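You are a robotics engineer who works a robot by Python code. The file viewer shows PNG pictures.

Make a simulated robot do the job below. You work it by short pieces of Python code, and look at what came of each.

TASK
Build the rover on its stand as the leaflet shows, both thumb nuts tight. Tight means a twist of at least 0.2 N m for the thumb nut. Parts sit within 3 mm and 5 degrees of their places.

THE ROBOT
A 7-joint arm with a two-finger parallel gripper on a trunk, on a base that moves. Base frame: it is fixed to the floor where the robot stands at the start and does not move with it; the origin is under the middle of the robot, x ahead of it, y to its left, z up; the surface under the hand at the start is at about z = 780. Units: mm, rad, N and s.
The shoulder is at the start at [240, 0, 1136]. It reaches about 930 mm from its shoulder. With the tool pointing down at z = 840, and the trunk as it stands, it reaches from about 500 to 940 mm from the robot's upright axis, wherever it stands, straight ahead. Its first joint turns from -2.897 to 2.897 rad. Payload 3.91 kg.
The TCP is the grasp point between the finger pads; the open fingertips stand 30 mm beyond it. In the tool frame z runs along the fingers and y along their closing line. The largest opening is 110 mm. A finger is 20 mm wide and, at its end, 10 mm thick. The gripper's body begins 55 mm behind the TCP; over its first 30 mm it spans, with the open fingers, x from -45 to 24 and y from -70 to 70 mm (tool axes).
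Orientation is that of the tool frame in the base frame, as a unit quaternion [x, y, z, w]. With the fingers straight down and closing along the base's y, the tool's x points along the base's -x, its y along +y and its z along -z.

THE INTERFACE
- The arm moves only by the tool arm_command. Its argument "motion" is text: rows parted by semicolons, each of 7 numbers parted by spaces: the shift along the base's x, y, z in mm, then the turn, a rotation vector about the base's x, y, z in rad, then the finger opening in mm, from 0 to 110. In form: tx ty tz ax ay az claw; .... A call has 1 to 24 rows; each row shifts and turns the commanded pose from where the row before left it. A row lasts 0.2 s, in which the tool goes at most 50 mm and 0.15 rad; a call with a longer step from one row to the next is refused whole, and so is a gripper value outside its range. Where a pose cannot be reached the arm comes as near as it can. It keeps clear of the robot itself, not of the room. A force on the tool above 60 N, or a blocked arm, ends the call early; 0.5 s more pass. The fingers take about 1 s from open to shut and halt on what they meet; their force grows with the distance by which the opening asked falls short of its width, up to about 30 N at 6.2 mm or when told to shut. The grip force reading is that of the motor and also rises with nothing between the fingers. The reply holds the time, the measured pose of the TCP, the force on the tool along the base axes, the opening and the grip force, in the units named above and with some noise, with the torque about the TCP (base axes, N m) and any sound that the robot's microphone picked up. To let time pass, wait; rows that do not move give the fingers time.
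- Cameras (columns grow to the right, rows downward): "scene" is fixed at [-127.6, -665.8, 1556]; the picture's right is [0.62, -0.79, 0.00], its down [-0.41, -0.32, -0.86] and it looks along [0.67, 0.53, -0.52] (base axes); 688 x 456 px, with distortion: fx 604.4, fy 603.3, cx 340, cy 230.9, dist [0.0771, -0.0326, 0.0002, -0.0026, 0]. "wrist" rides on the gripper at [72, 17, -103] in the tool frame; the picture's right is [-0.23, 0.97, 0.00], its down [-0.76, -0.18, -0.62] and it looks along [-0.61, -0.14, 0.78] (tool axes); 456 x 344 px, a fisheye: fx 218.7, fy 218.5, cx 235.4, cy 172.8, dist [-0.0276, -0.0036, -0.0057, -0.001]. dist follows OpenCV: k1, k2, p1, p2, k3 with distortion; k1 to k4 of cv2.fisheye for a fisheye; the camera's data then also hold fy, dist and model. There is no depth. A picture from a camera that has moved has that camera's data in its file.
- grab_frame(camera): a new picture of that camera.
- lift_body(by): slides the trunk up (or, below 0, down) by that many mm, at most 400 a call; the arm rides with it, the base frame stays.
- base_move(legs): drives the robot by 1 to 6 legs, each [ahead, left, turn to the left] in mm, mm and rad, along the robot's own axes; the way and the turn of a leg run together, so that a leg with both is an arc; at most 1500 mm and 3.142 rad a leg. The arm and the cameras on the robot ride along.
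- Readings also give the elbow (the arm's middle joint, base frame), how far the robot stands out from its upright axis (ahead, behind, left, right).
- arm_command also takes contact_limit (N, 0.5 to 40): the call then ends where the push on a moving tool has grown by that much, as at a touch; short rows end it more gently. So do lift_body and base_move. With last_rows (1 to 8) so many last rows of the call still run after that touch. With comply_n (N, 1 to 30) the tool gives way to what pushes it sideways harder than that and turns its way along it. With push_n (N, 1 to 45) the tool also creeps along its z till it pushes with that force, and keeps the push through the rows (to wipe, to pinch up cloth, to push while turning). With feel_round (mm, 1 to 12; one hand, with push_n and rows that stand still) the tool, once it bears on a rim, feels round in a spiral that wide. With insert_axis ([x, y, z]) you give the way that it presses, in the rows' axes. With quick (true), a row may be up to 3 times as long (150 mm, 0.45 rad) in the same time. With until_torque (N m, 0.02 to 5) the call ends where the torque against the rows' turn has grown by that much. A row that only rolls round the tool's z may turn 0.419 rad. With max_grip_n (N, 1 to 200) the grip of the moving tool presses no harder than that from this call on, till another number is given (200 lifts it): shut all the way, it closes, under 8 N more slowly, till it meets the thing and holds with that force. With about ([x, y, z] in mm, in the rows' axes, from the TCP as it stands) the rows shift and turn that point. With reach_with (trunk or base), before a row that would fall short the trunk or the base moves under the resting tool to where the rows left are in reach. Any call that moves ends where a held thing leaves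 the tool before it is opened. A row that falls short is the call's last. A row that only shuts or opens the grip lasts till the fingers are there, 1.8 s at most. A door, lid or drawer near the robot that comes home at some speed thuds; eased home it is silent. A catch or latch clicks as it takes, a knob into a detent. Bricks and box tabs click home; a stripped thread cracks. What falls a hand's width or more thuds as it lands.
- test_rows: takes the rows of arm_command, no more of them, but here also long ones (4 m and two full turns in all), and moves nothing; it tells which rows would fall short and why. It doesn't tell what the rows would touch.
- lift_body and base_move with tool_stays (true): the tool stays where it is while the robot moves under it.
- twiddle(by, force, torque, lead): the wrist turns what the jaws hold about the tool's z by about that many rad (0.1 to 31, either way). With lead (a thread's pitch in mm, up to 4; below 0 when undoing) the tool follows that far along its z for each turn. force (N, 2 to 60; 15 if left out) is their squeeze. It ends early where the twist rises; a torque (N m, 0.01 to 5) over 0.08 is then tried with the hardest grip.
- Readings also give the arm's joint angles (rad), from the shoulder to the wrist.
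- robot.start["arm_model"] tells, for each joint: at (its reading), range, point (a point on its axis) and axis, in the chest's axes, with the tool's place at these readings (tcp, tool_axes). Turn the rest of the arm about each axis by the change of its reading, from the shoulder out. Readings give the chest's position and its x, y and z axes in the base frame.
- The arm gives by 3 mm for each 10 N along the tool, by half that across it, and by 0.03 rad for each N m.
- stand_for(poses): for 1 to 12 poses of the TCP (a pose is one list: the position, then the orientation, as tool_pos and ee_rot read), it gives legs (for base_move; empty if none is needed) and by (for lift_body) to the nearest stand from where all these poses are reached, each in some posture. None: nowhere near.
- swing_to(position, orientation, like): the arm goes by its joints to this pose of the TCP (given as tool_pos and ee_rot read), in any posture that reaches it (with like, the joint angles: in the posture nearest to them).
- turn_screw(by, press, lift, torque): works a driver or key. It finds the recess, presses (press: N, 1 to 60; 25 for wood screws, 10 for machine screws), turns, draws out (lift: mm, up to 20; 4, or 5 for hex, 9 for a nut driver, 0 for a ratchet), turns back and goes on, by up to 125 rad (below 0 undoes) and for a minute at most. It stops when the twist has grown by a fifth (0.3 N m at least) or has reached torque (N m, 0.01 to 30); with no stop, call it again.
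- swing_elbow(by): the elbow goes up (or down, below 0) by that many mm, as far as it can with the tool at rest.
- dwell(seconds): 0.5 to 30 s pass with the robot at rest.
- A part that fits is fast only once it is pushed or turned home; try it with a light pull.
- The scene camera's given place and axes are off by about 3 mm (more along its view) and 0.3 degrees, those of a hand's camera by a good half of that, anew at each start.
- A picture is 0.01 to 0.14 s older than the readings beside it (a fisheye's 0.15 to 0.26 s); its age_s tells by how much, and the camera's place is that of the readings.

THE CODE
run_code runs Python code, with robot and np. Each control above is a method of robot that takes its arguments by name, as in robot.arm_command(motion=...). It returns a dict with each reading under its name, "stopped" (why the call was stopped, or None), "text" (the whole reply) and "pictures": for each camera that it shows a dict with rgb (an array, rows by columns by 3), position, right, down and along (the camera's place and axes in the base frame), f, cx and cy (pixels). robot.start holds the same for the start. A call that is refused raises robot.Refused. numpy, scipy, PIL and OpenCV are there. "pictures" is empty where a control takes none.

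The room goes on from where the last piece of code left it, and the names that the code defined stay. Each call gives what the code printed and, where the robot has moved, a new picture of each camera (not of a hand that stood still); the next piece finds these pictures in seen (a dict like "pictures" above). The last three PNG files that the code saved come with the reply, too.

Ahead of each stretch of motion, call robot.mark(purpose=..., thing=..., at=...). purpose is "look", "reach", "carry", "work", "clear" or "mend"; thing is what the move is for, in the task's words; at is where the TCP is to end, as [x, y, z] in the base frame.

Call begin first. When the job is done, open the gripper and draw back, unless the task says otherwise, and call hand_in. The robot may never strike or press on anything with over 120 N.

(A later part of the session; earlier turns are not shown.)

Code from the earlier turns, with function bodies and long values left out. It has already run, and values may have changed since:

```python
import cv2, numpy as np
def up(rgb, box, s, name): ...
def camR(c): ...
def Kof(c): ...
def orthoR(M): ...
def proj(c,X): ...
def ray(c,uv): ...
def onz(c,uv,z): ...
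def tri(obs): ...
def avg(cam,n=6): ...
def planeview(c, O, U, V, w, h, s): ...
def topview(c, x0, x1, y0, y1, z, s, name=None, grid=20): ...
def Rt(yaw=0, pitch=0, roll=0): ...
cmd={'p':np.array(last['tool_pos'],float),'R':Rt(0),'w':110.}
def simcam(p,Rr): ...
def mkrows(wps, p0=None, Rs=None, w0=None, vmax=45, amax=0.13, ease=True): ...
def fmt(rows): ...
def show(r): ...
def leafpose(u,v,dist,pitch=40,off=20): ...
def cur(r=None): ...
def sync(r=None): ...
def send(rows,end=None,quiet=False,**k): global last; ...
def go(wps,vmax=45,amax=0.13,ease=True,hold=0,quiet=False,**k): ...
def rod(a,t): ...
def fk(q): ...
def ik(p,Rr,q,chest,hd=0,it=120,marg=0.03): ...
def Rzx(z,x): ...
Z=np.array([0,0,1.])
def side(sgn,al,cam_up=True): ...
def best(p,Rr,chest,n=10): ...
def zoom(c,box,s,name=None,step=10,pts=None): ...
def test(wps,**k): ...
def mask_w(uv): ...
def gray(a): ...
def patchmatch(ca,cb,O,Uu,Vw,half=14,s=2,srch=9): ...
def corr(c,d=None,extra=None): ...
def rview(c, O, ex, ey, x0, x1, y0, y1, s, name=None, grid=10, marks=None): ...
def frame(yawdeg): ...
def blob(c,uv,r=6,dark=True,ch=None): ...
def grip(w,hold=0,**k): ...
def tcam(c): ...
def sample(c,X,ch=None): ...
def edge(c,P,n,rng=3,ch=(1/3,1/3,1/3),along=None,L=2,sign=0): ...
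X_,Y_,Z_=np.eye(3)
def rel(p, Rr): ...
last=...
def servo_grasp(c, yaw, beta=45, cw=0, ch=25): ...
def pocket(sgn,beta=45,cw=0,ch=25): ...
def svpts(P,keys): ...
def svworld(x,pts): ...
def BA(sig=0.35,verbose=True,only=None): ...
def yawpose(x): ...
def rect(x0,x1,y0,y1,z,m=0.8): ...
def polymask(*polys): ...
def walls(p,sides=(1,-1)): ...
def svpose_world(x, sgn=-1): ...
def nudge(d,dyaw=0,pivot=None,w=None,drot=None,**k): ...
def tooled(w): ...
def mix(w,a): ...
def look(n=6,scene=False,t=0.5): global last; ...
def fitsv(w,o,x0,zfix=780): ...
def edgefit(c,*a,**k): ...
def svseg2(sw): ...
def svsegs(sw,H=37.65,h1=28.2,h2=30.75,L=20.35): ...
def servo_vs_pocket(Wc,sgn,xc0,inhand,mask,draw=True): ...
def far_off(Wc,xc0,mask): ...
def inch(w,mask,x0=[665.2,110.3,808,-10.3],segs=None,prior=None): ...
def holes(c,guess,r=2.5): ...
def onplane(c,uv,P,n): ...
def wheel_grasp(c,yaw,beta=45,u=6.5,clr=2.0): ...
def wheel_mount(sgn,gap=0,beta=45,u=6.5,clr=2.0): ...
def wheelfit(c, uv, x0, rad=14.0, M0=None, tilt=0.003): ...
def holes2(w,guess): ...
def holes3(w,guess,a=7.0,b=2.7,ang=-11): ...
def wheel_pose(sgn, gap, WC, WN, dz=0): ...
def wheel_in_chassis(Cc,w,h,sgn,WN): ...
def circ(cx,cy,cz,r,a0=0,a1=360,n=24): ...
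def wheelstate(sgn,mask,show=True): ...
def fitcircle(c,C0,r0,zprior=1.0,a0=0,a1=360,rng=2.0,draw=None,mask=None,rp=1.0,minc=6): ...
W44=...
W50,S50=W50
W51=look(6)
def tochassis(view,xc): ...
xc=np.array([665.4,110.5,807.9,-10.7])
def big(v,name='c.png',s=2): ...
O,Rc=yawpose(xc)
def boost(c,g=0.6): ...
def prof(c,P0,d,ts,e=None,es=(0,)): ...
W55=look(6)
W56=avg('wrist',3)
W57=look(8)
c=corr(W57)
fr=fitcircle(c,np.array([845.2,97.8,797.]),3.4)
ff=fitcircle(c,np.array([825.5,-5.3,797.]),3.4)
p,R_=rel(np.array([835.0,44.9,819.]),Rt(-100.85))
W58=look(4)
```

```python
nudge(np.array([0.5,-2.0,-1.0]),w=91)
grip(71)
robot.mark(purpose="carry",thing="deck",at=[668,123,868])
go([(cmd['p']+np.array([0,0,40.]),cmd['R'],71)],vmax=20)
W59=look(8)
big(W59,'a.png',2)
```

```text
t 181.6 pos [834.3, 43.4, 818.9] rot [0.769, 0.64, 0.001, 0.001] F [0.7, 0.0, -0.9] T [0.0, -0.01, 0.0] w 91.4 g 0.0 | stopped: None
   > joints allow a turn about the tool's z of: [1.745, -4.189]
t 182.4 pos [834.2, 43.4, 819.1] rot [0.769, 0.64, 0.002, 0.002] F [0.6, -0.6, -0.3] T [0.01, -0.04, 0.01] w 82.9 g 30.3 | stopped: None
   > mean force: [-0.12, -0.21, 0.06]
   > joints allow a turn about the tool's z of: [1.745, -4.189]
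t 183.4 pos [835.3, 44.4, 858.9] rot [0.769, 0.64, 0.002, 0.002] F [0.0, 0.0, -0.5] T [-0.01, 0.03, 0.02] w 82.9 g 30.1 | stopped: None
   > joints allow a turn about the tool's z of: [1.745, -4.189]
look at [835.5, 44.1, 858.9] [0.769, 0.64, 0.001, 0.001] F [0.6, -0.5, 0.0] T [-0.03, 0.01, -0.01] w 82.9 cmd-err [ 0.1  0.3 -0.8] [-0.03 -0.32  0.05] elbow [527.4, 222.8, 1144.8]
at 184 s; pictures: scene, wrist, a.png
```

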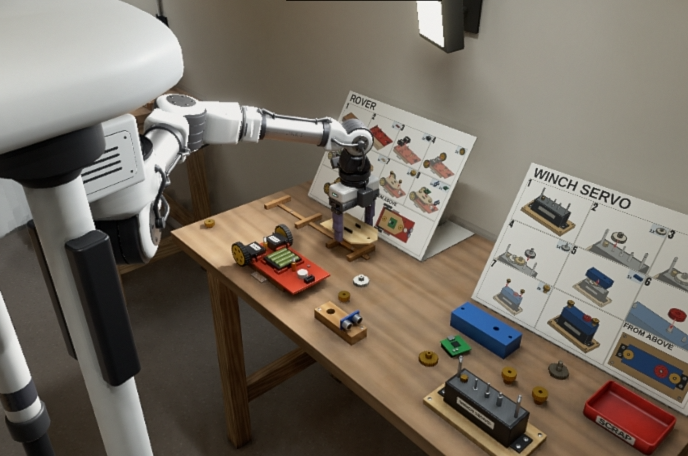

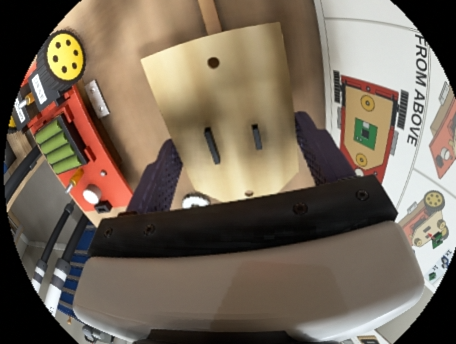

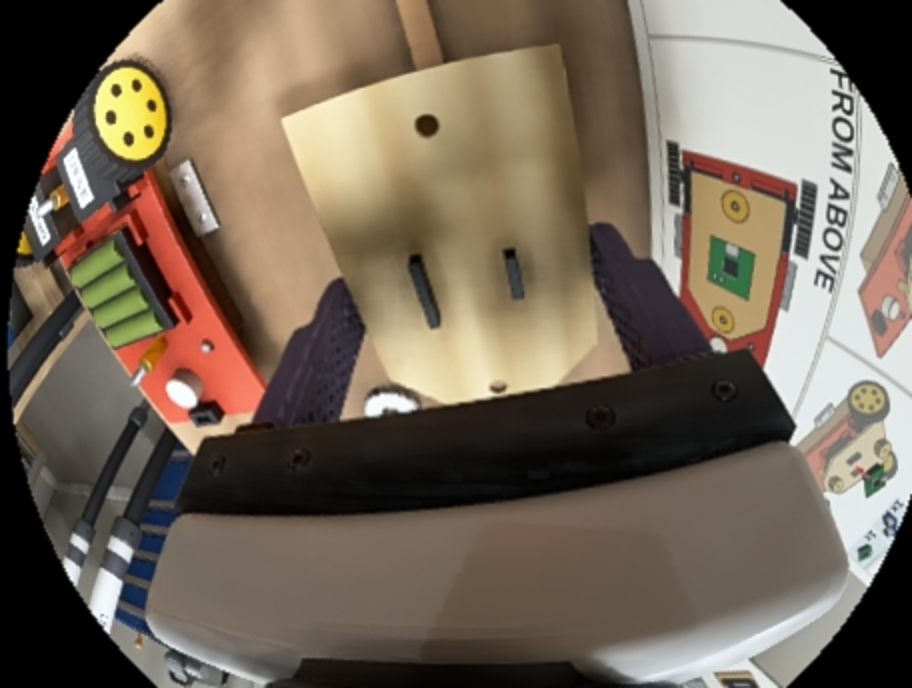

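```python
tc=tcam(W59)
for z in (21,22,23):
    a=fitcircle(tc,np.array([56,0,z*1.]),3.5,zprior=0.01); b=fitcircle(tc,np.array([-49,0,z*1.]),3.5,zprior=0.01)
    print(z,a,b,np.linalg.norm(a[:2]-b[:2]))
rview(tc,np.array([0,0,22.]),-X_,Y_,-80,70,-50,50,7,'a.png')
zoom(W56,(195,25,235,65),16,'b.png',step=5)
zoom(W57,(5,95,45,135),16,'c.png',step=5)
```

```text
21 [55.57  0.24 21.    3.48] [-48.98  -0.3   21.     3.39] 104.54644455608965
22 [55.43  0.1  22.    3.51] [-49.94  -0.44  22.     3.41] 105.3740135164517
23 [55.29 -0.04 23.    3.54] [-50.9   -0.59  23.     3.44] 106.19360713303716
at 184 s; pictures: a.png, b.png, c.png
```

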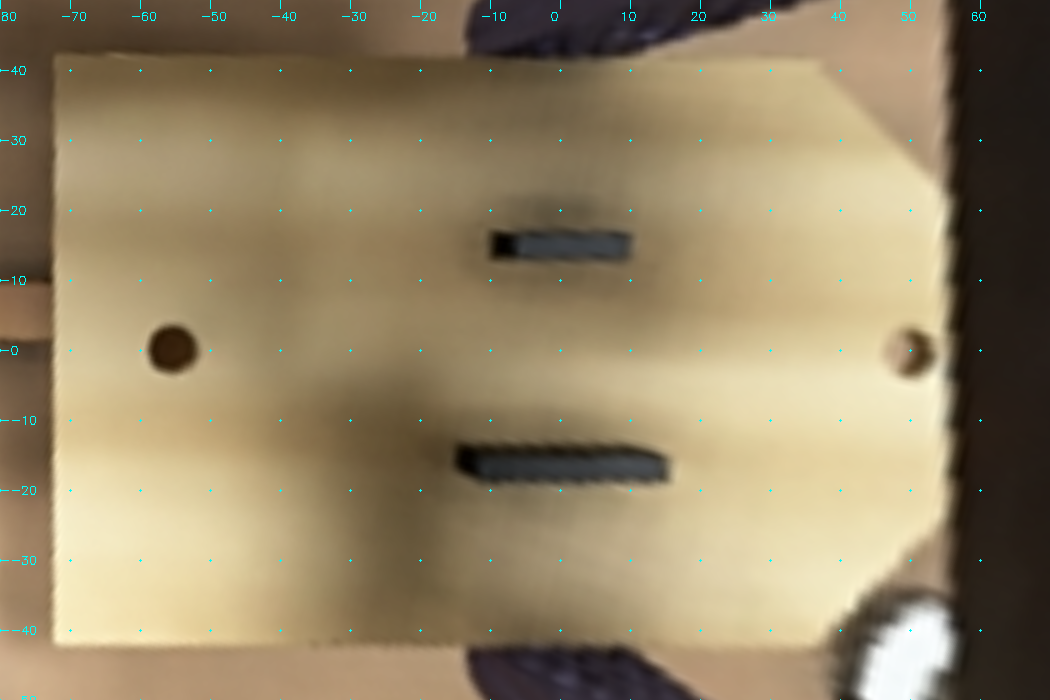

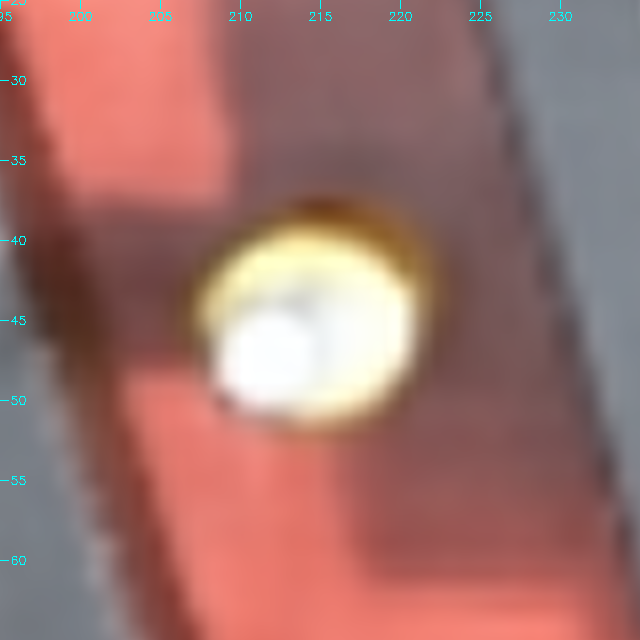

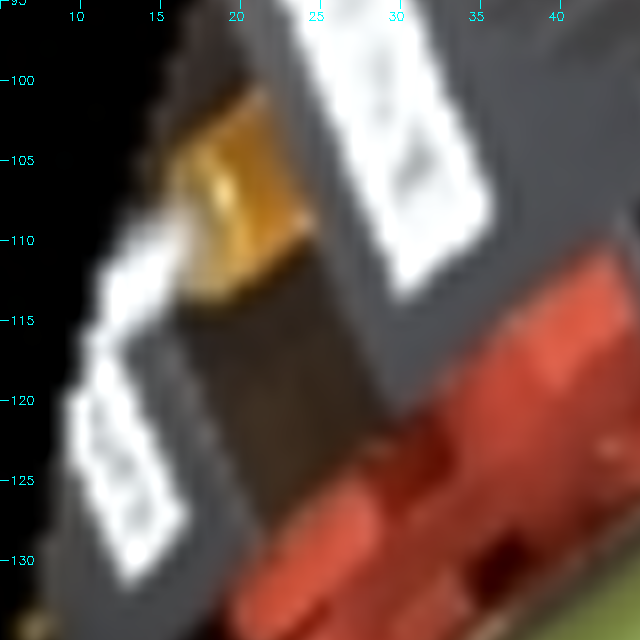

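```python
c56=corr(W56) if 'tp' in W56 else None
print(W56.keys())
zoom(W56,(228,140,268,200),12,'a.png',step=5)
zoom(W44,(200,110,270,200),9,'b.png',step=5)
zoom(W55,(190,30,230,70),16,'c.png',step=5)
```

```text
dict_keys(['position', 'right', 'down', 'along', 'f', 'cx', 'cy', 'fy', 'dist', 'model', 'age_s', 'rgb'])
at 184 s; pictures: a.png, b.png, c.png
```

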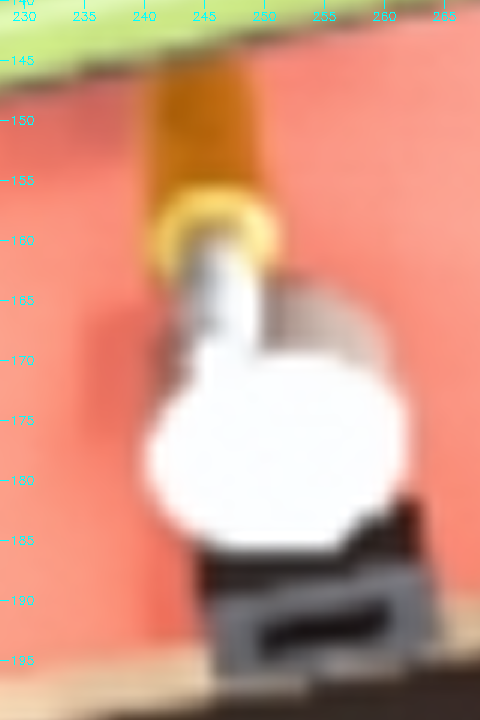

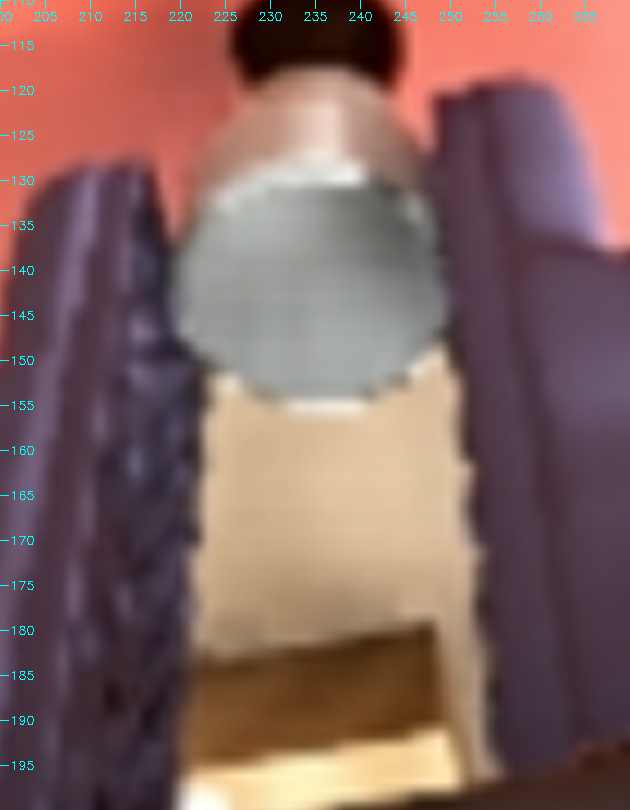

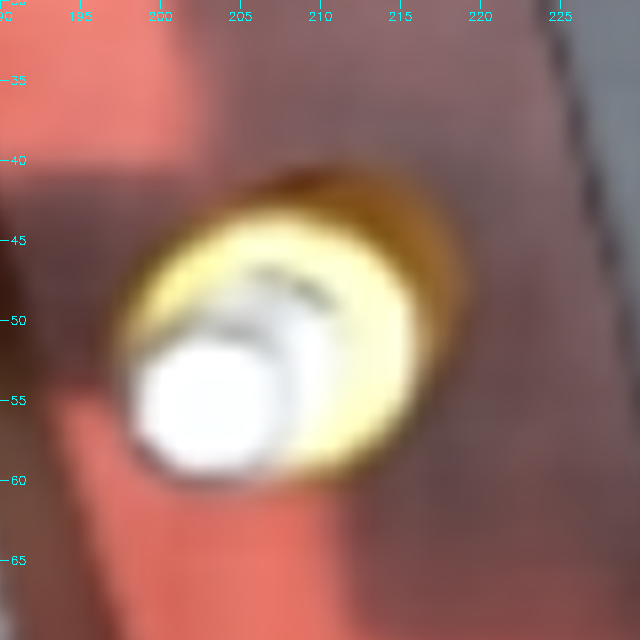

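```python
for nm in ('W53','W54','W55'):
    v=globals()[nm]; c=corr(v)
    # rear pin, front pin, rear standoff top
    out=[]
    for loc,r0 in (((-67,0,22),5.0),):
        C=O+Rc@np.array(loc,float)
        f=fitcircle(c,C+Rc@np.array([1.5,0,0]),r0,zprior=0.01); out.append(np.round(Rc.T@(f[:3]-O),2).tolist()+[round(f[3],2)])
    m=polymask([(100,0),(330,0),(330,215),(100,215)])
    try:
        segs=[((-98,-50,0),(-97,-50,0)),((-30,-50,0),(5,-50,0)),((-10,50,0),(3,50,0)),((-100,-45,0),(-100,-5,0))]
        ci=inch(v,m,segs=segs); out.append(ci['xc'])
    except Exception as e: out.append(repr(e))
    print(nm,out)
m=polymask([(60,0),(330,0),(330,110),(290,112),(296,185),(195,205),(188,130),(60,130)])
w=dict(W56); 
c=corr(w)
rview(tochassis(W56,xc),np.array([0,0,0.]),X_,Y_,-110,110,-60,60,5,'a.png',grid=10)
```

```text
W53 [[-65.46, 0.13, 22.0, np.float64(4.61)], array([665.2, 110.3, 808. , -10.3])]
W54 [[-67.16, -0.33, 22.0, np.float64(4.64)], array([665.2, 110.3, 808. , -10.3])]
W55 [[-65.38, -0.36, 22.0, np.float64(4.6)], array([665.2, 110.3, 808. , -10.3])]
at 184 s; pictures: a.png
```

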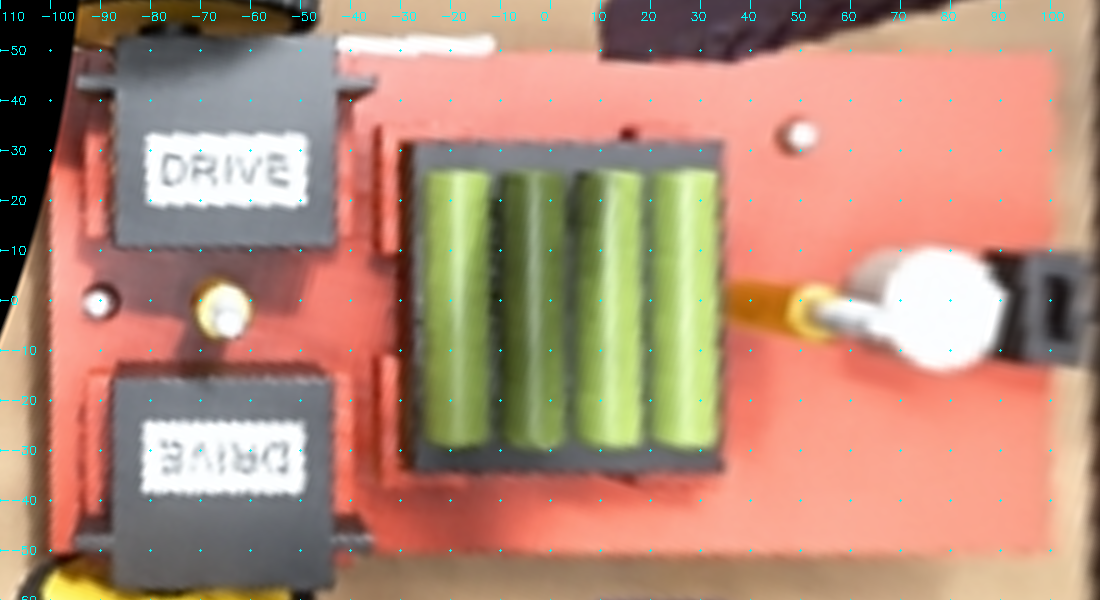

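```python
pd=O+Rc@np.array([-11.2,0,0]); print(pd)
robot.mark(purpose="carry",thing="deck",at=[pd[0],pd[1],855])
go([(np.array([815,55,890.]),Rt(-100.5),71),(np.array([690,115,896.]),Rt(-100.5),71),(np.array([pd[0],pd[1],884.]),Rt(-100.5),71)])
go([(np.array([pd[0],pd[1],872.5]),Rt(-100.5),71)],vmax=5,contact_limit=4)
W60=look(8)
big(W60,'a.png',2)
zoom(W60,(195,45,235,85),16,'b.png',step=5)
zoom(W60,(228,173,268,213),16,'c.png',step=5)
```

```text
[667.48 121.51 807.9 ]
t 185.6 pos [668.9, 121.8, 883.5] rot [0.769, 0.639, 0.002, 0.002] F [0.0, -0.4, 0.4] T [-0.03, 0.04, -0.03] w 82.9 g 29.9 | stopped: None
   > joints allow a turn about the tool's z of: [1.92, -4.014]
t 186.7 pos [668.4, 123.3, 872.9] rot [0.769, 0.64, 0.001, 0.001] F [0.7, -0.3, -0.5] T [0.04, 0.02, -0.03] w 82.9 g 30.5 | stopped: None
   > joints allow a turn about the tool's z of: [1.92, -4.014]
look at [668.6, 123.3, 873.2] [0.769, 0.64, 0.001, 0.001] F [0.1, -0.5, -0.5] T [0.01, 0.01, -0.01] w 82.9 cmd-err [1.12 1.79 0.7 ] [-0.01 -0.16  0.04] elbow [385.6, 331.6, 1175.4]
at 187 s; pictures: scene, wrist, a.png, b.png, c.png
```

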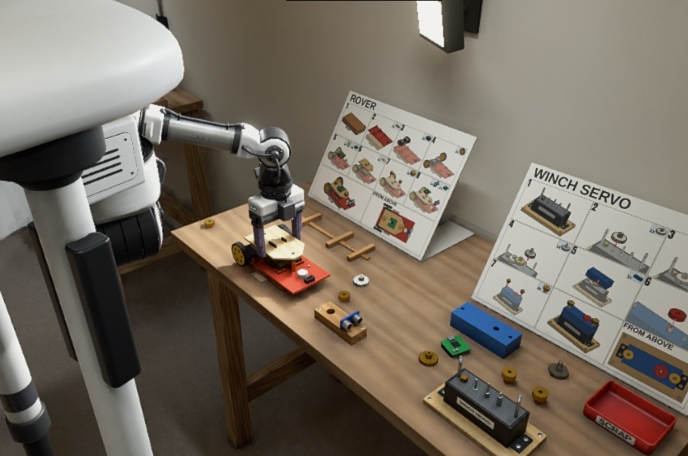

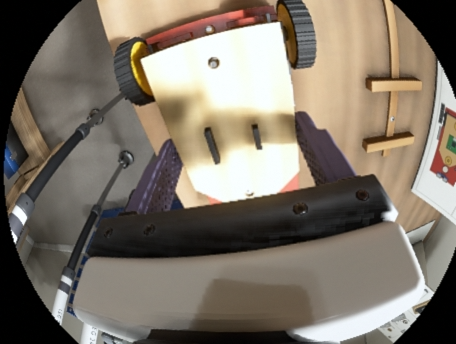

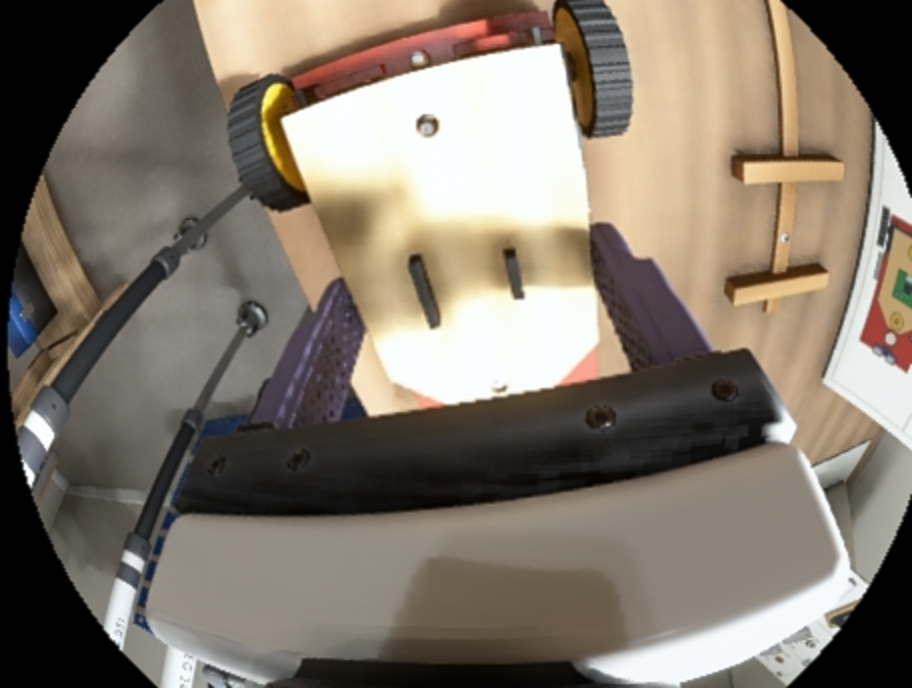

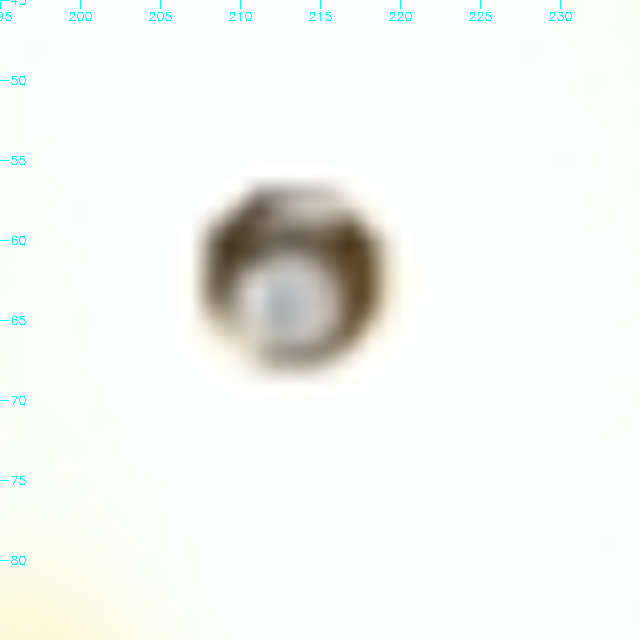

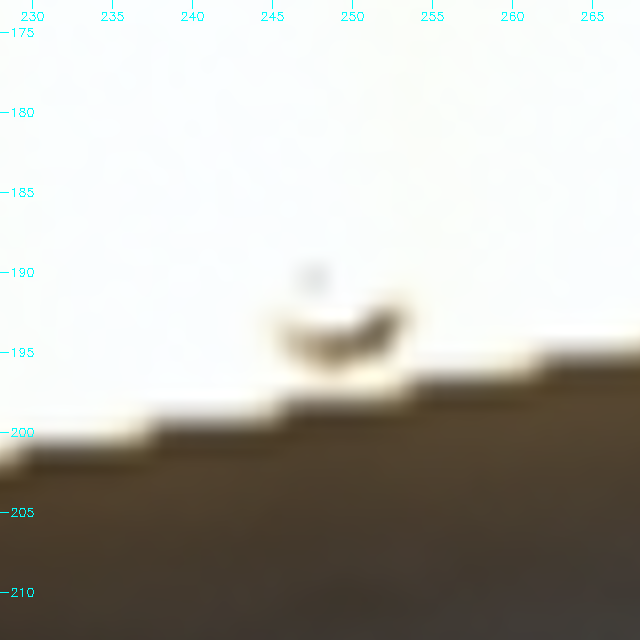

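```python
tc=tcam(W60)
for z in (28,29.7,31): print(z,np.round(onz(tc,(213.0,63.8),z),2), np.round(onz(tc,(213.4,62.3),21.6),2))
print(fitcircle(tc,np.array([53.3,0,29.7]),2.1,zprior=0.01,rng=1.0))
print(fitcircle(tc,np.array([55.5,0.15,21.6]),3.4,zprior=0.01,rng=1.0))
ci=tochassis(W60,xc)
rview(boost(ci,0.8),np.array([0,0,0.]),X_,Y_,-110,110,-75,75,5,'a.png',grid=10)
```

```text
28 [[53.66 -0.92 28.  ]] [[55.43  0.43 21.6 ]]
29.7 [[53.42 -1.16 29.7 ]] [[55.43  0.43 21.6 ]]
31 [[53.23 -1.34 31.  ]] [[55.43  0.43 21.6 ]]
[53.54 -0.19 29.7   2.79]
[55.39  0.29 21.6   3.38]
at 187 s; pictures: a.png
```

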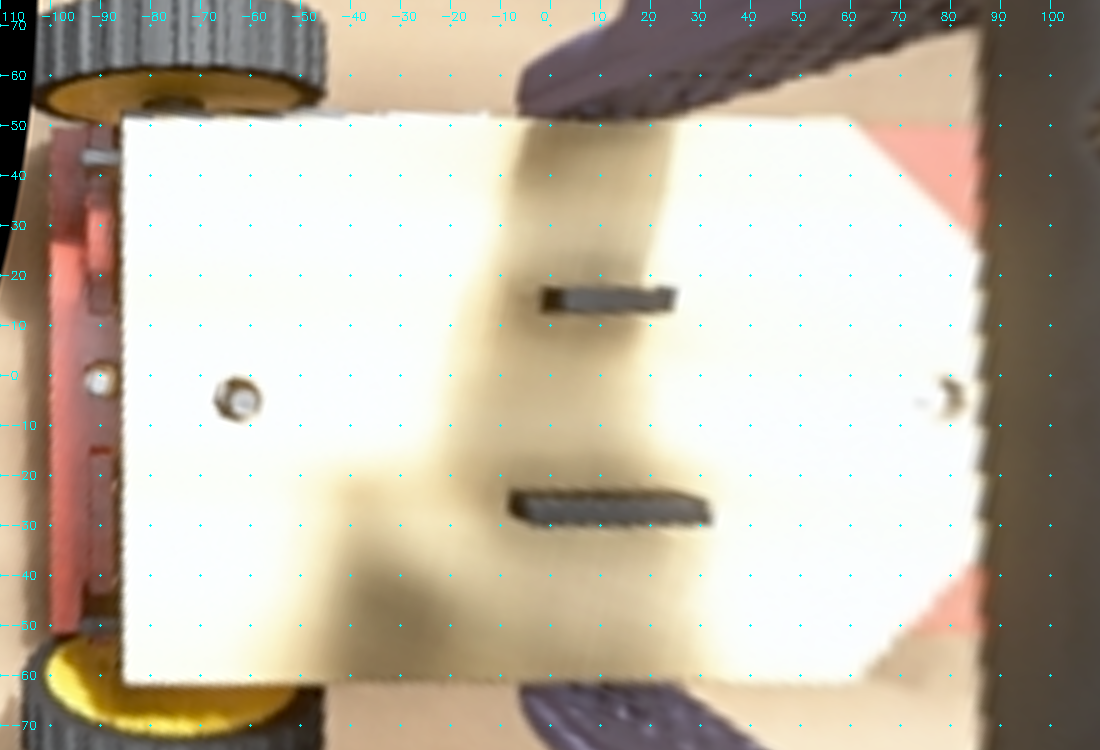

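```python
nudge(Rc@np.array([2.0,-1.45,-2.0]),dyaw=0.1)
W61=look(8)
zoom(W61,(195,45,235,85),16,'b.png',step=5)
ci=tochassis(W61,xc)
rview(boost(ci,1.0),np.array([0,0,0.]),X_,Y_,-110,110,-75,75,5,'a.png',grid=10)
tc=tcam(W61)
print(proj(tc,np.array([[55.45,0.25,27.7]])))
```

```text
t 187.7 pos [666.6, 121.3, 870.4] rot [0.769, 0.64, 0.001, 0.001] F [0.6, 0.4, -0.9] T [-0.03, 0.0, 0.0] w 82.9 g 30.1 | stopped: None
   > joints allow a turn about the tool's z of: [1.92, -4.014]
look at [666.6, 121.4, 870.4] [0.769, 0.64, 0.001, 0.001] F [0.9, 0.1, -0.5] T [0.03, 0.0, 0.02] w 82.9 cmd-err [ 0.92  1.59 -0.1 ] [-0.01 -0.16 -0.06] elbow [386.4, 327.9, 1173.9]
[[214.06  60.74]]
at 188 s; pictures: scene, wrist, b.png, a.png
```

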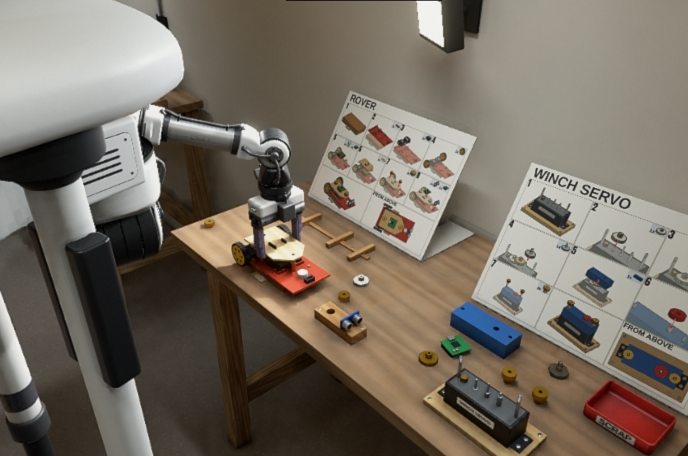

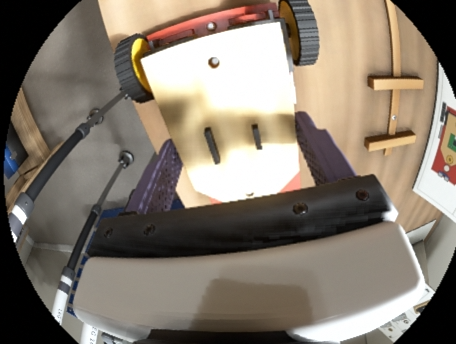

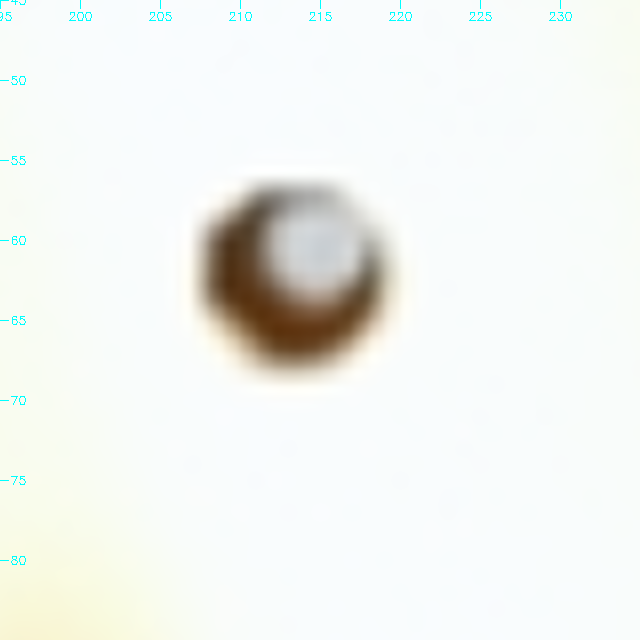

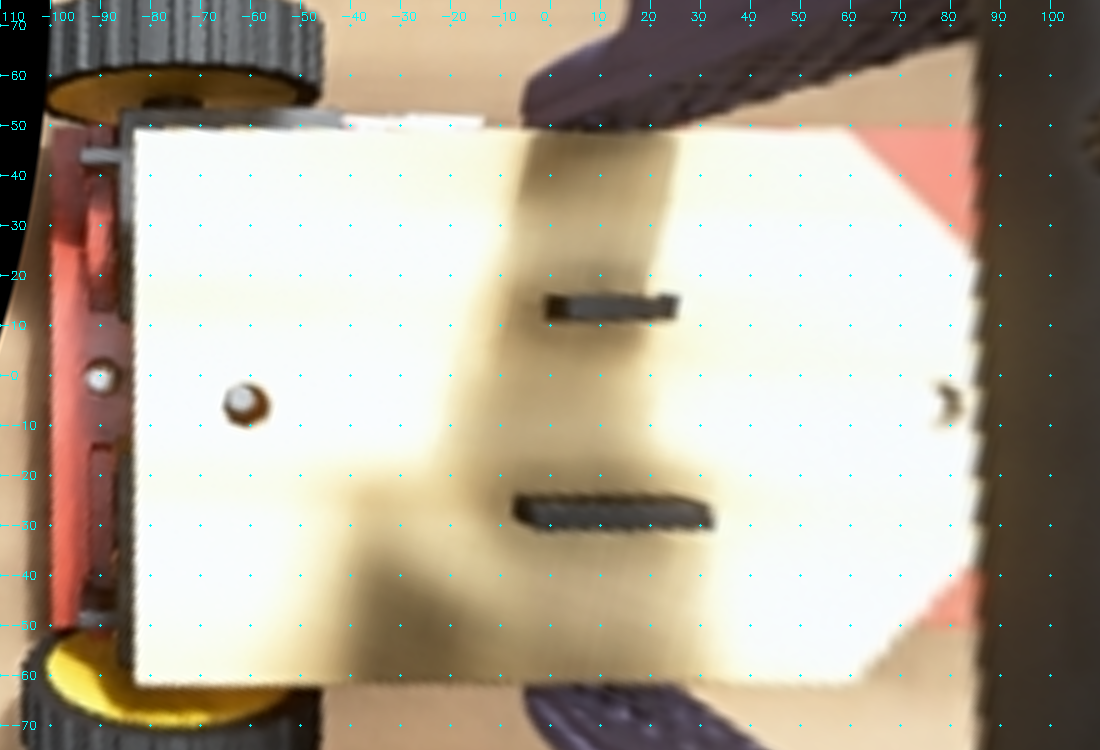

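```python
d=Rc@np.array([-0.1,0.3,0])
go([(cmd['p']+d+np.array([0,0,-1.5]),cmd['R'],71),(cmd['p']+d+np.array([0,0,-22]),cmd['R'],71)],vmax=1.6,ease=False,contact_limit=6)
W62=look(6)
zoom(W62,(195,45,235,85),16,'b.png',step=5)
big(W62,'a.png',2)
```

```text
t 191.4 pos [667.3, 120.4, 854.8] rot [0.769, 0.64, 0.001, 0.001] F [-0.8, 0.9, -0.5] T [0.06, -0.01, 0.02] w 82.9 g 29.8 | stopped: stopped in row 13: the force on the tool changed by as much as was asked; the commanded pose now lies on the row's line, as far along as the tool got
   > joints allow a turn about the tool's z of: [1.92, -4.014]
   > stopped in row 13: the force on the tool changed by as much as was asked; the commanded pose now lies on the row's line, as far along as the tool got
look at [667.3, 120.4, 854.8] [0.769, 0.64, 0.001, 0.001] F [-0.5, -0.2, 0.1] T [0.04, 0.0, 0.01] w 82.9 cmd-err [0. 0. 0.] [0. 0. 0.] elbow [390.2, 329.5, 1165.4]
at 192 s; pictures: scene, wrist, b.png, a.png
```

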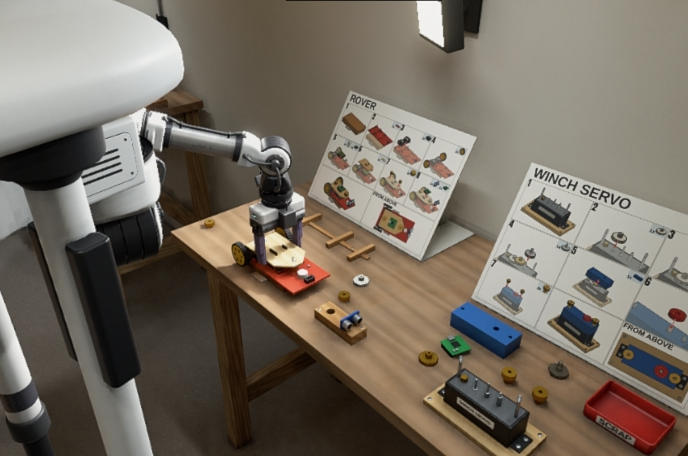

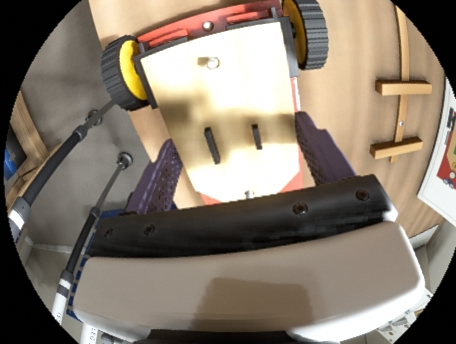

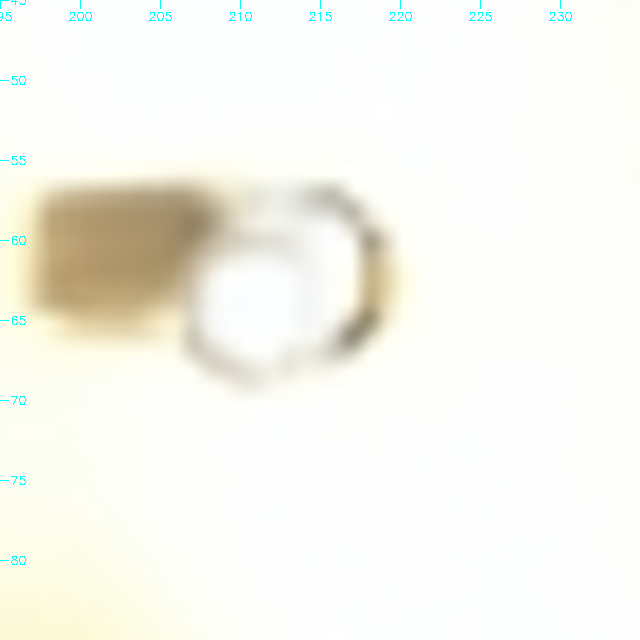

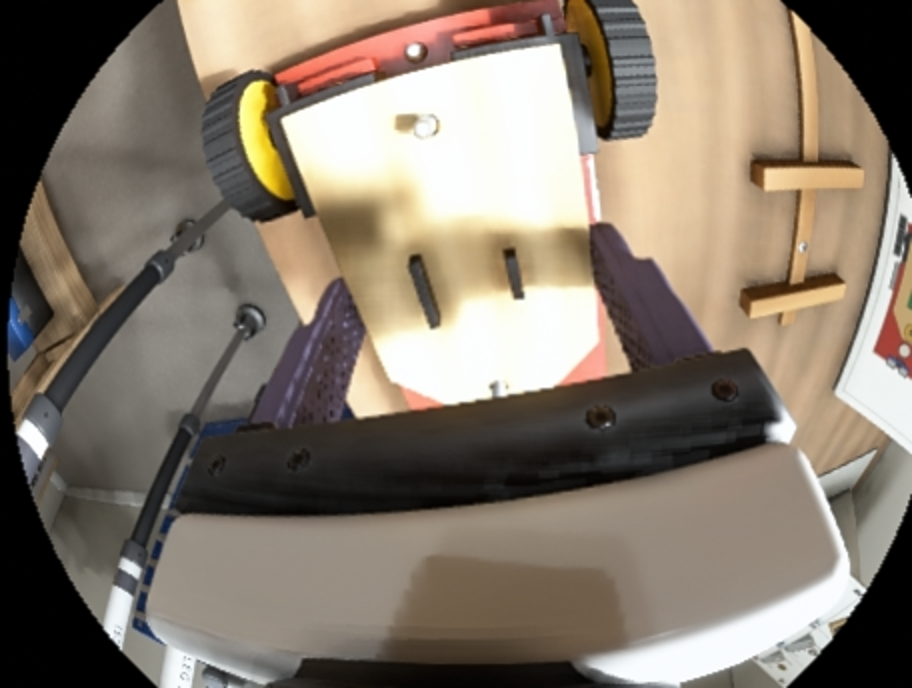

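```python
zoom(W51,(350,40,410,100),12,'a.png',step=5)
zoom(W50,(315,20,375,80),12,'b.png',step=5)
X=tri([(corr(W51),(381.3,71.5)),(corr(W50),(346.0,55.3))]); print(X)
zoom(W62,(380,60,456,200),6,'c.png',step=10)
```

```text
(array([707.3 , 394.06, 788.43]), [0.52, 0.52])
at 192 s; pictures: a.png, b.png, c.png
```

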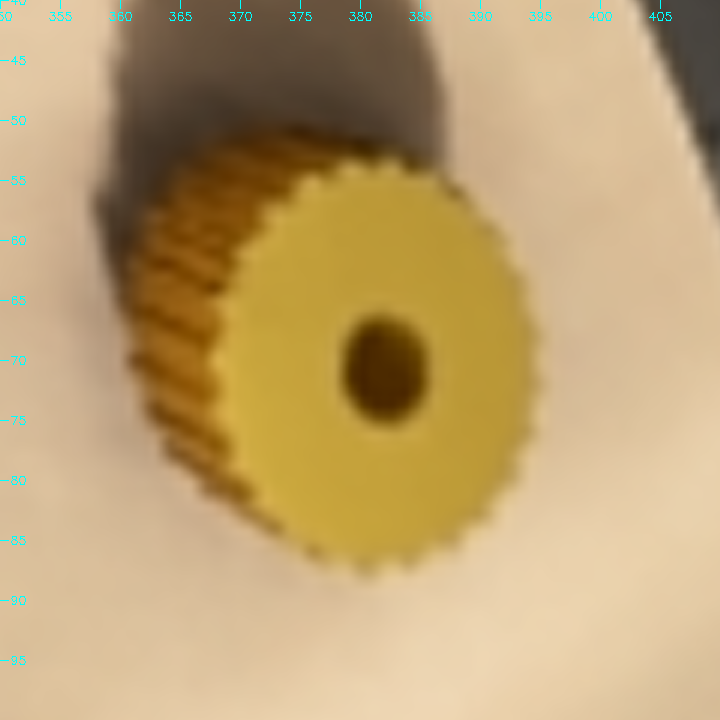

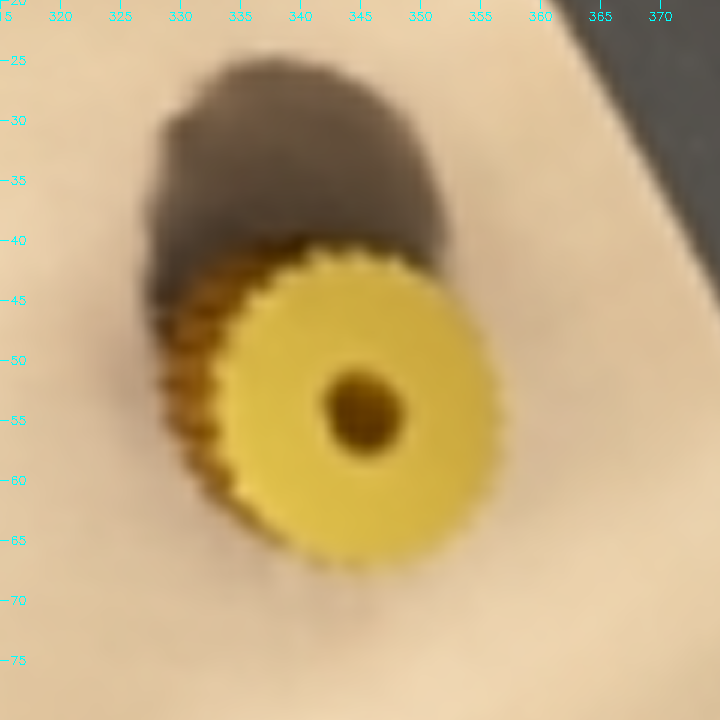

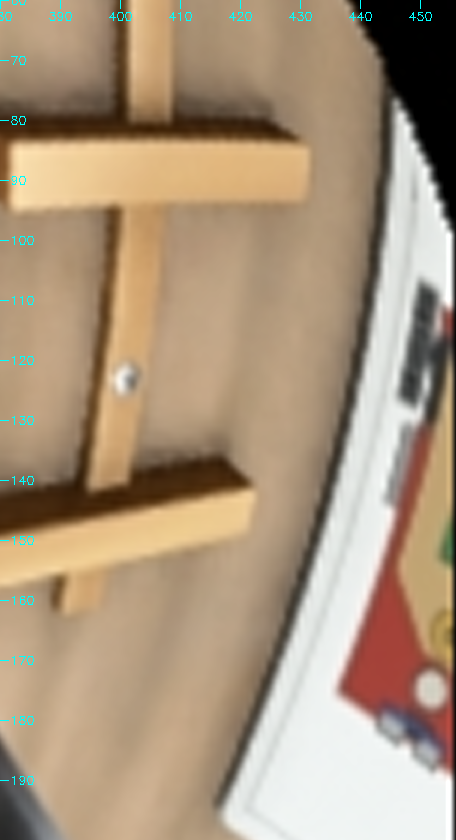

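```python
print(onz(corr(W51),(382,70.7),792),onz(corr(W50),(345.2,54.3),792))
robot.mark(purpose="clear",thing="deck",at=[667.3,120.4,895])
grip(94)
go([(cmd['p']+np.array([0,0,42.]),Rt(-100.7),94)],vmax=25)
W63=look(6)
robot.mark(purpose="reach",thing="thumb nut",at=[703,392,835])
go([(np.array([675,190,903.]),Rt(-100.7),75),(np.array([700,365,885.]),Rt(-100.7),42),(np.array([703,391,838.]),Rt(-100.7),40)])
W64=look(8)
big(W63,'a.png',2)
zoom(W64,(180,70,290,170),8,'b.png')
```

```text
[[705.09 393.13 792.  ]] [[704.12 393.63 792.  ]]
t 192.6 pos [667.3, 120.4, 854.8] rot [0.769, 0.64, 0.001, 0.001] F [0.0, 0.1, 0.8] T [-0.02, 0.01, 0.0] w 93.7 g 0.1 | stopped: None
   > mean force: [-0.02, 0.26, 0.46]
   > joints allow a turn about the tool's z of: [1.92, -4.014]
t 193.6 pos [666.1, 120.4, 896.1] rot [0.771, 0.636, -0.001, 0.002] F [-0.4, 0.3, 0.5] T [-0.02, 0.03, 0.0] w 93.7 g 0.1 | stopped: None
   > joints allow a turn about the tool's z of: [1.92, -4.014]
look at [666.8, 120.4, 895.5] [0.771, 0.636, -0.001, 0.002] F [0.0, 0.1, 0.1] T [0.02, -0.01, -0.01] w 93.7 cmd-err [-0.5  0.  -1.3] [-0.25 -0.06 -0.26] elbow [378.4, 328.9, 1179.4]
t 196.8 pos [701.6, 390.3, 838.5] rot [0.771, 0.636, 0.0, 0.0] F [0.6, -0.2, 0.2] T [0.01, 0.0, -0.05] w 39.6 g 0.1 | stopped: None
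   > joints allow a turn about the tool's z of: [1.222, -5.061]
look at [701.6, 390.3, 838.6] [0.771, 0.636, 0.0, 0.0] F [0.0, 0.5, 0.4] T [0.03, 0.0, -0.01] w 54.7 cmd-err [-1.4 -0.7  0.6] [ 0.    0.   -0.26] elbow [352.9, 344.6, 1129.9]
at 198 s; pictures: scene, wrist, a.png, b.png
```

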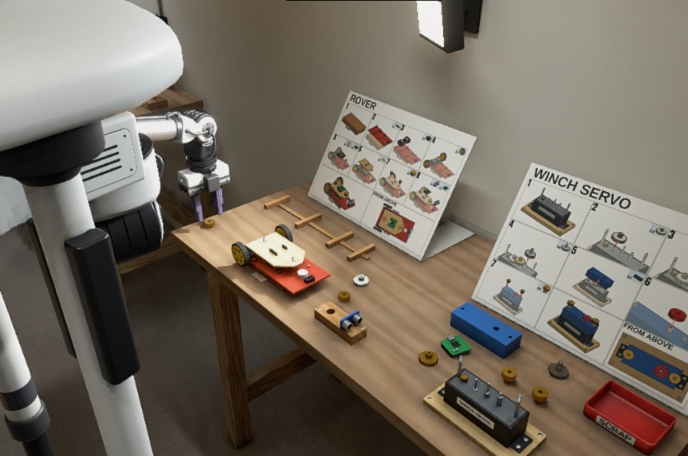

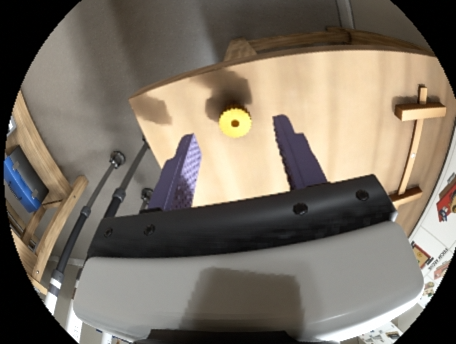

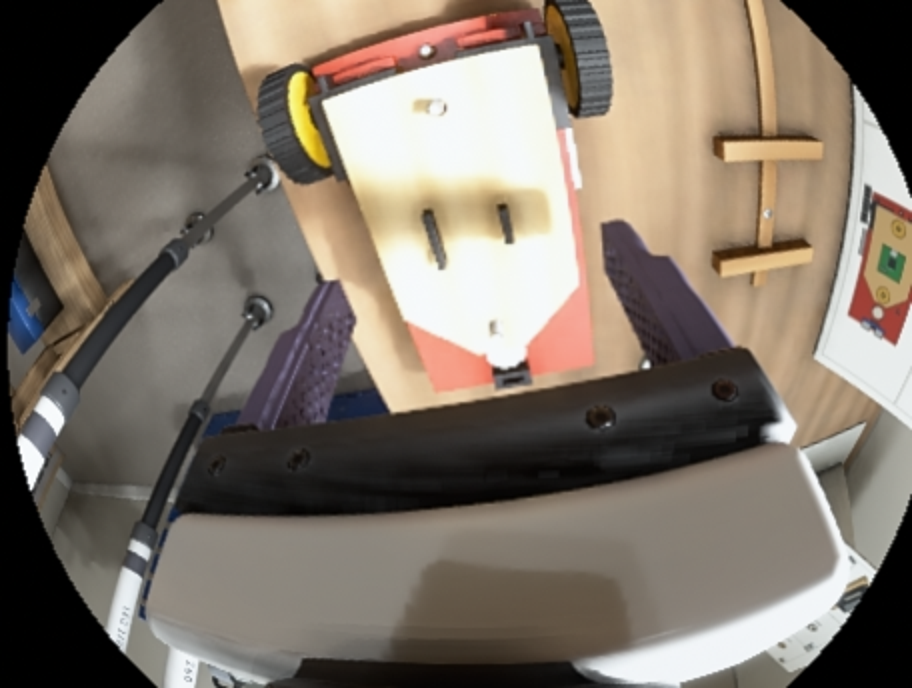

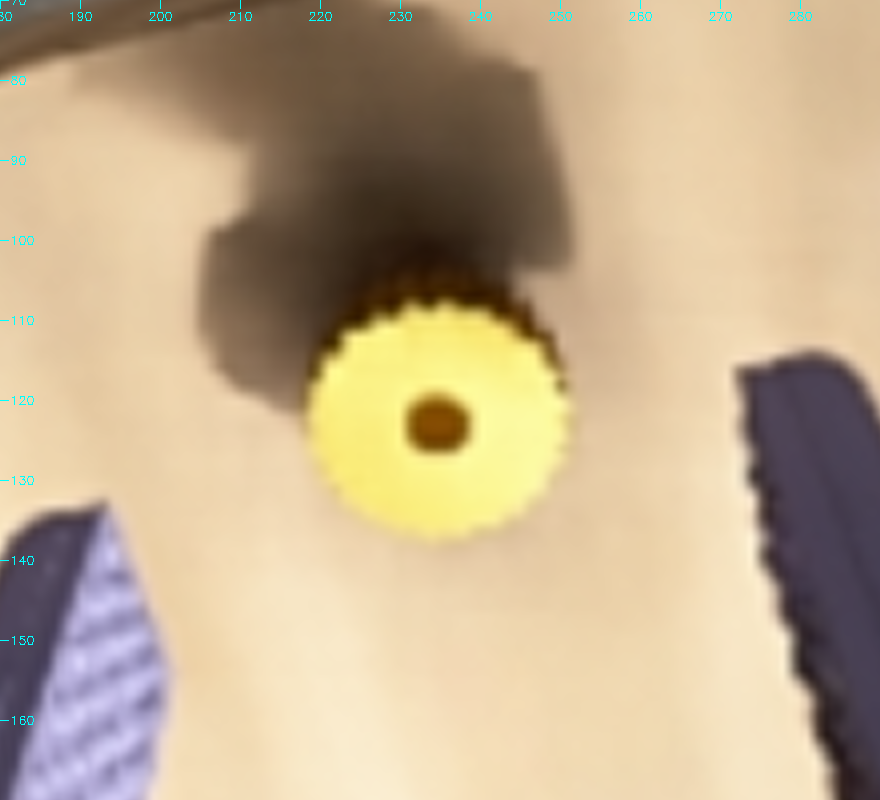

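```python
X=tri([(corr(W51),(382,70.7)),(corr(W50),(345.2,54.3)),(corr(W64),(234.6,123.1))]); print(X)
c=corr(W64)
for z in (791,792,793):
    print(fitcircle(c,np.array([704,393,z*1.]),3.2,zprior=0.01),fitcircle(c,np.array([704,393,z*1.]),12,zprior=0.01))
print(cmd['w'], last['width'])
```

```text
(array([702.92, 392.76, 794.52]), [0.75, 0.22, 0.59])
[701.84 391.66 791.     3.14] [701.85 391.71 791.    12.46]
[702.05 392.1  792.     3.12] [702.05 392.15 792.    12.38]
[702.25 392.53 793.     3.1 ] [702.25 392.58 793.    12.3 ]
40 54.7
at 198 s; pictures: none, as the robot has not moved
```

```python
robot.mark(purpose="reach",thing="thumb nut",at=[702.3,392.7,813.5])
p,R_=rel(np.array([702.3,392.7,813.5]),Rt(-100.7))
go([(p,R_,35)],vmax=15,contact_limit=6)
W65=look(8)
zoom(W65,(180,90,290,190),8,'b.png')
tc=tcam(W65)
for z in (19,20,21,22):
    print(fitcircle(tc,np.array([0,0,z*1.]),3.2,zprior=0.01),fitcircle(tc,np.array([0,0,z*1.]),12.2,zprior=0.01))
```

```text
t 199.5 pos [702.3, 392.7, 813.5] rot [0.768, 0.64, 0.0, -0.001] F [-0.2, -0.2, 0.6] T [0.04, 0.02, 0.0] w 35.1 g 0.0 | stopped: None
   > joints allow a turn about the tool's z of: [1.047, -4.712]
look at [702.3, 392.7, 813.5] [0.768, 0.64, 0.0, -0.001] F [0.1, -0.1, 0.2] T [0.02, -0.02, 0.02] w 35.1 cmd-err [-1.4 -0.7  0.6] [0.09 0.07 0.05] elbow [358.5, 339.6, 1113.3]
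[-1.27  0.44 19.    3.19] [-1.15  0.47 19.   12.19]
[-1.87  0.3  20.    3.22] [-1.74  0.33 20.   12.29]
[-2.46  0.16 21.    3.24] [-2.34  0.19 21.   12.39]
[-3.05  0.02 22.    3.27] [-2.93  0.06 22.   12.48]
at 200 s; pictures: scene, wrist, b.png
```

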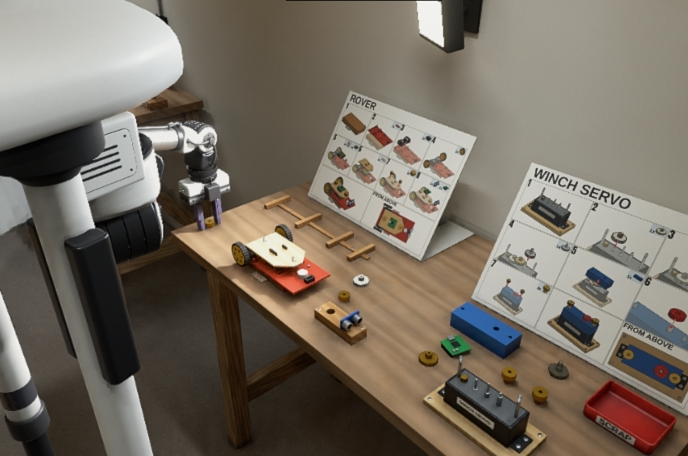

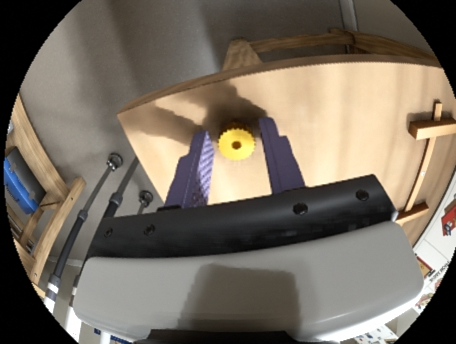

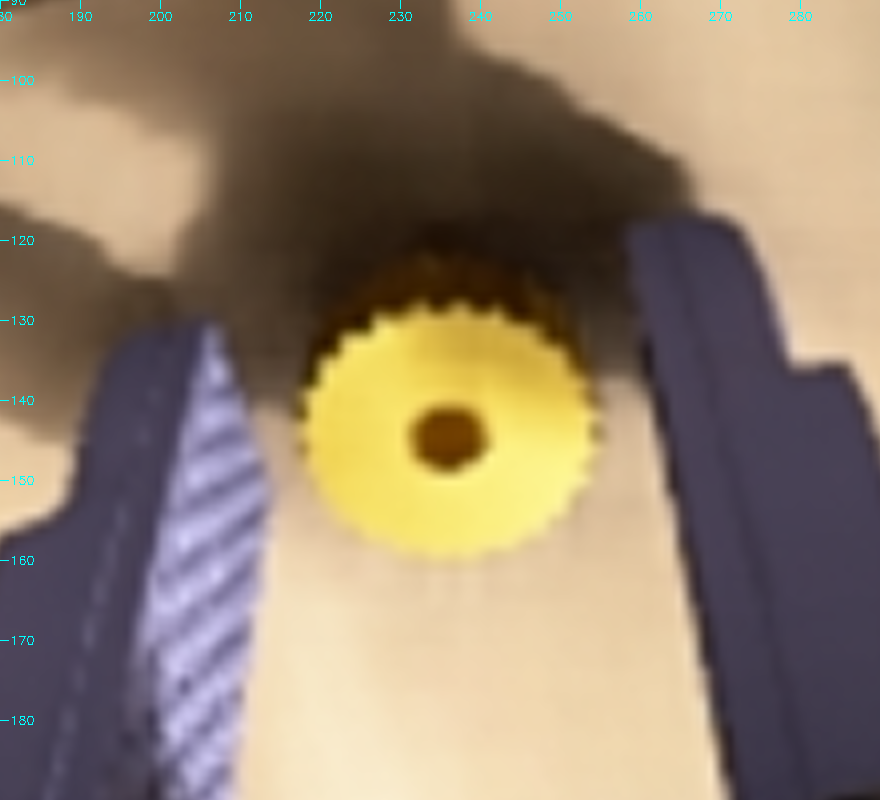

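```python
rview(boost(tc,0.5),np.array([0,0,20.]),-X_,Y_,-30,30,-25,25,16,'a.png',grid=5)
c=corr(W51)
d=np.array([702.3,392.0,0])-c['position']; d[2]=0; d/=np.linalg.norm(d)
rview(boost(c,0.7),np.array([704.5,393,793.]),d,np.cross(Z,d),-35,25,-25,25,16,'b.png',grid=5)
print(c['position'], np.linalg.norm((np.array([704.5,393,0])-c['position'])[:2]))
```

```text
[619.22 344.33 917.49] 98.18818163724099
at 200 s; pictures: a.png, b.png
```

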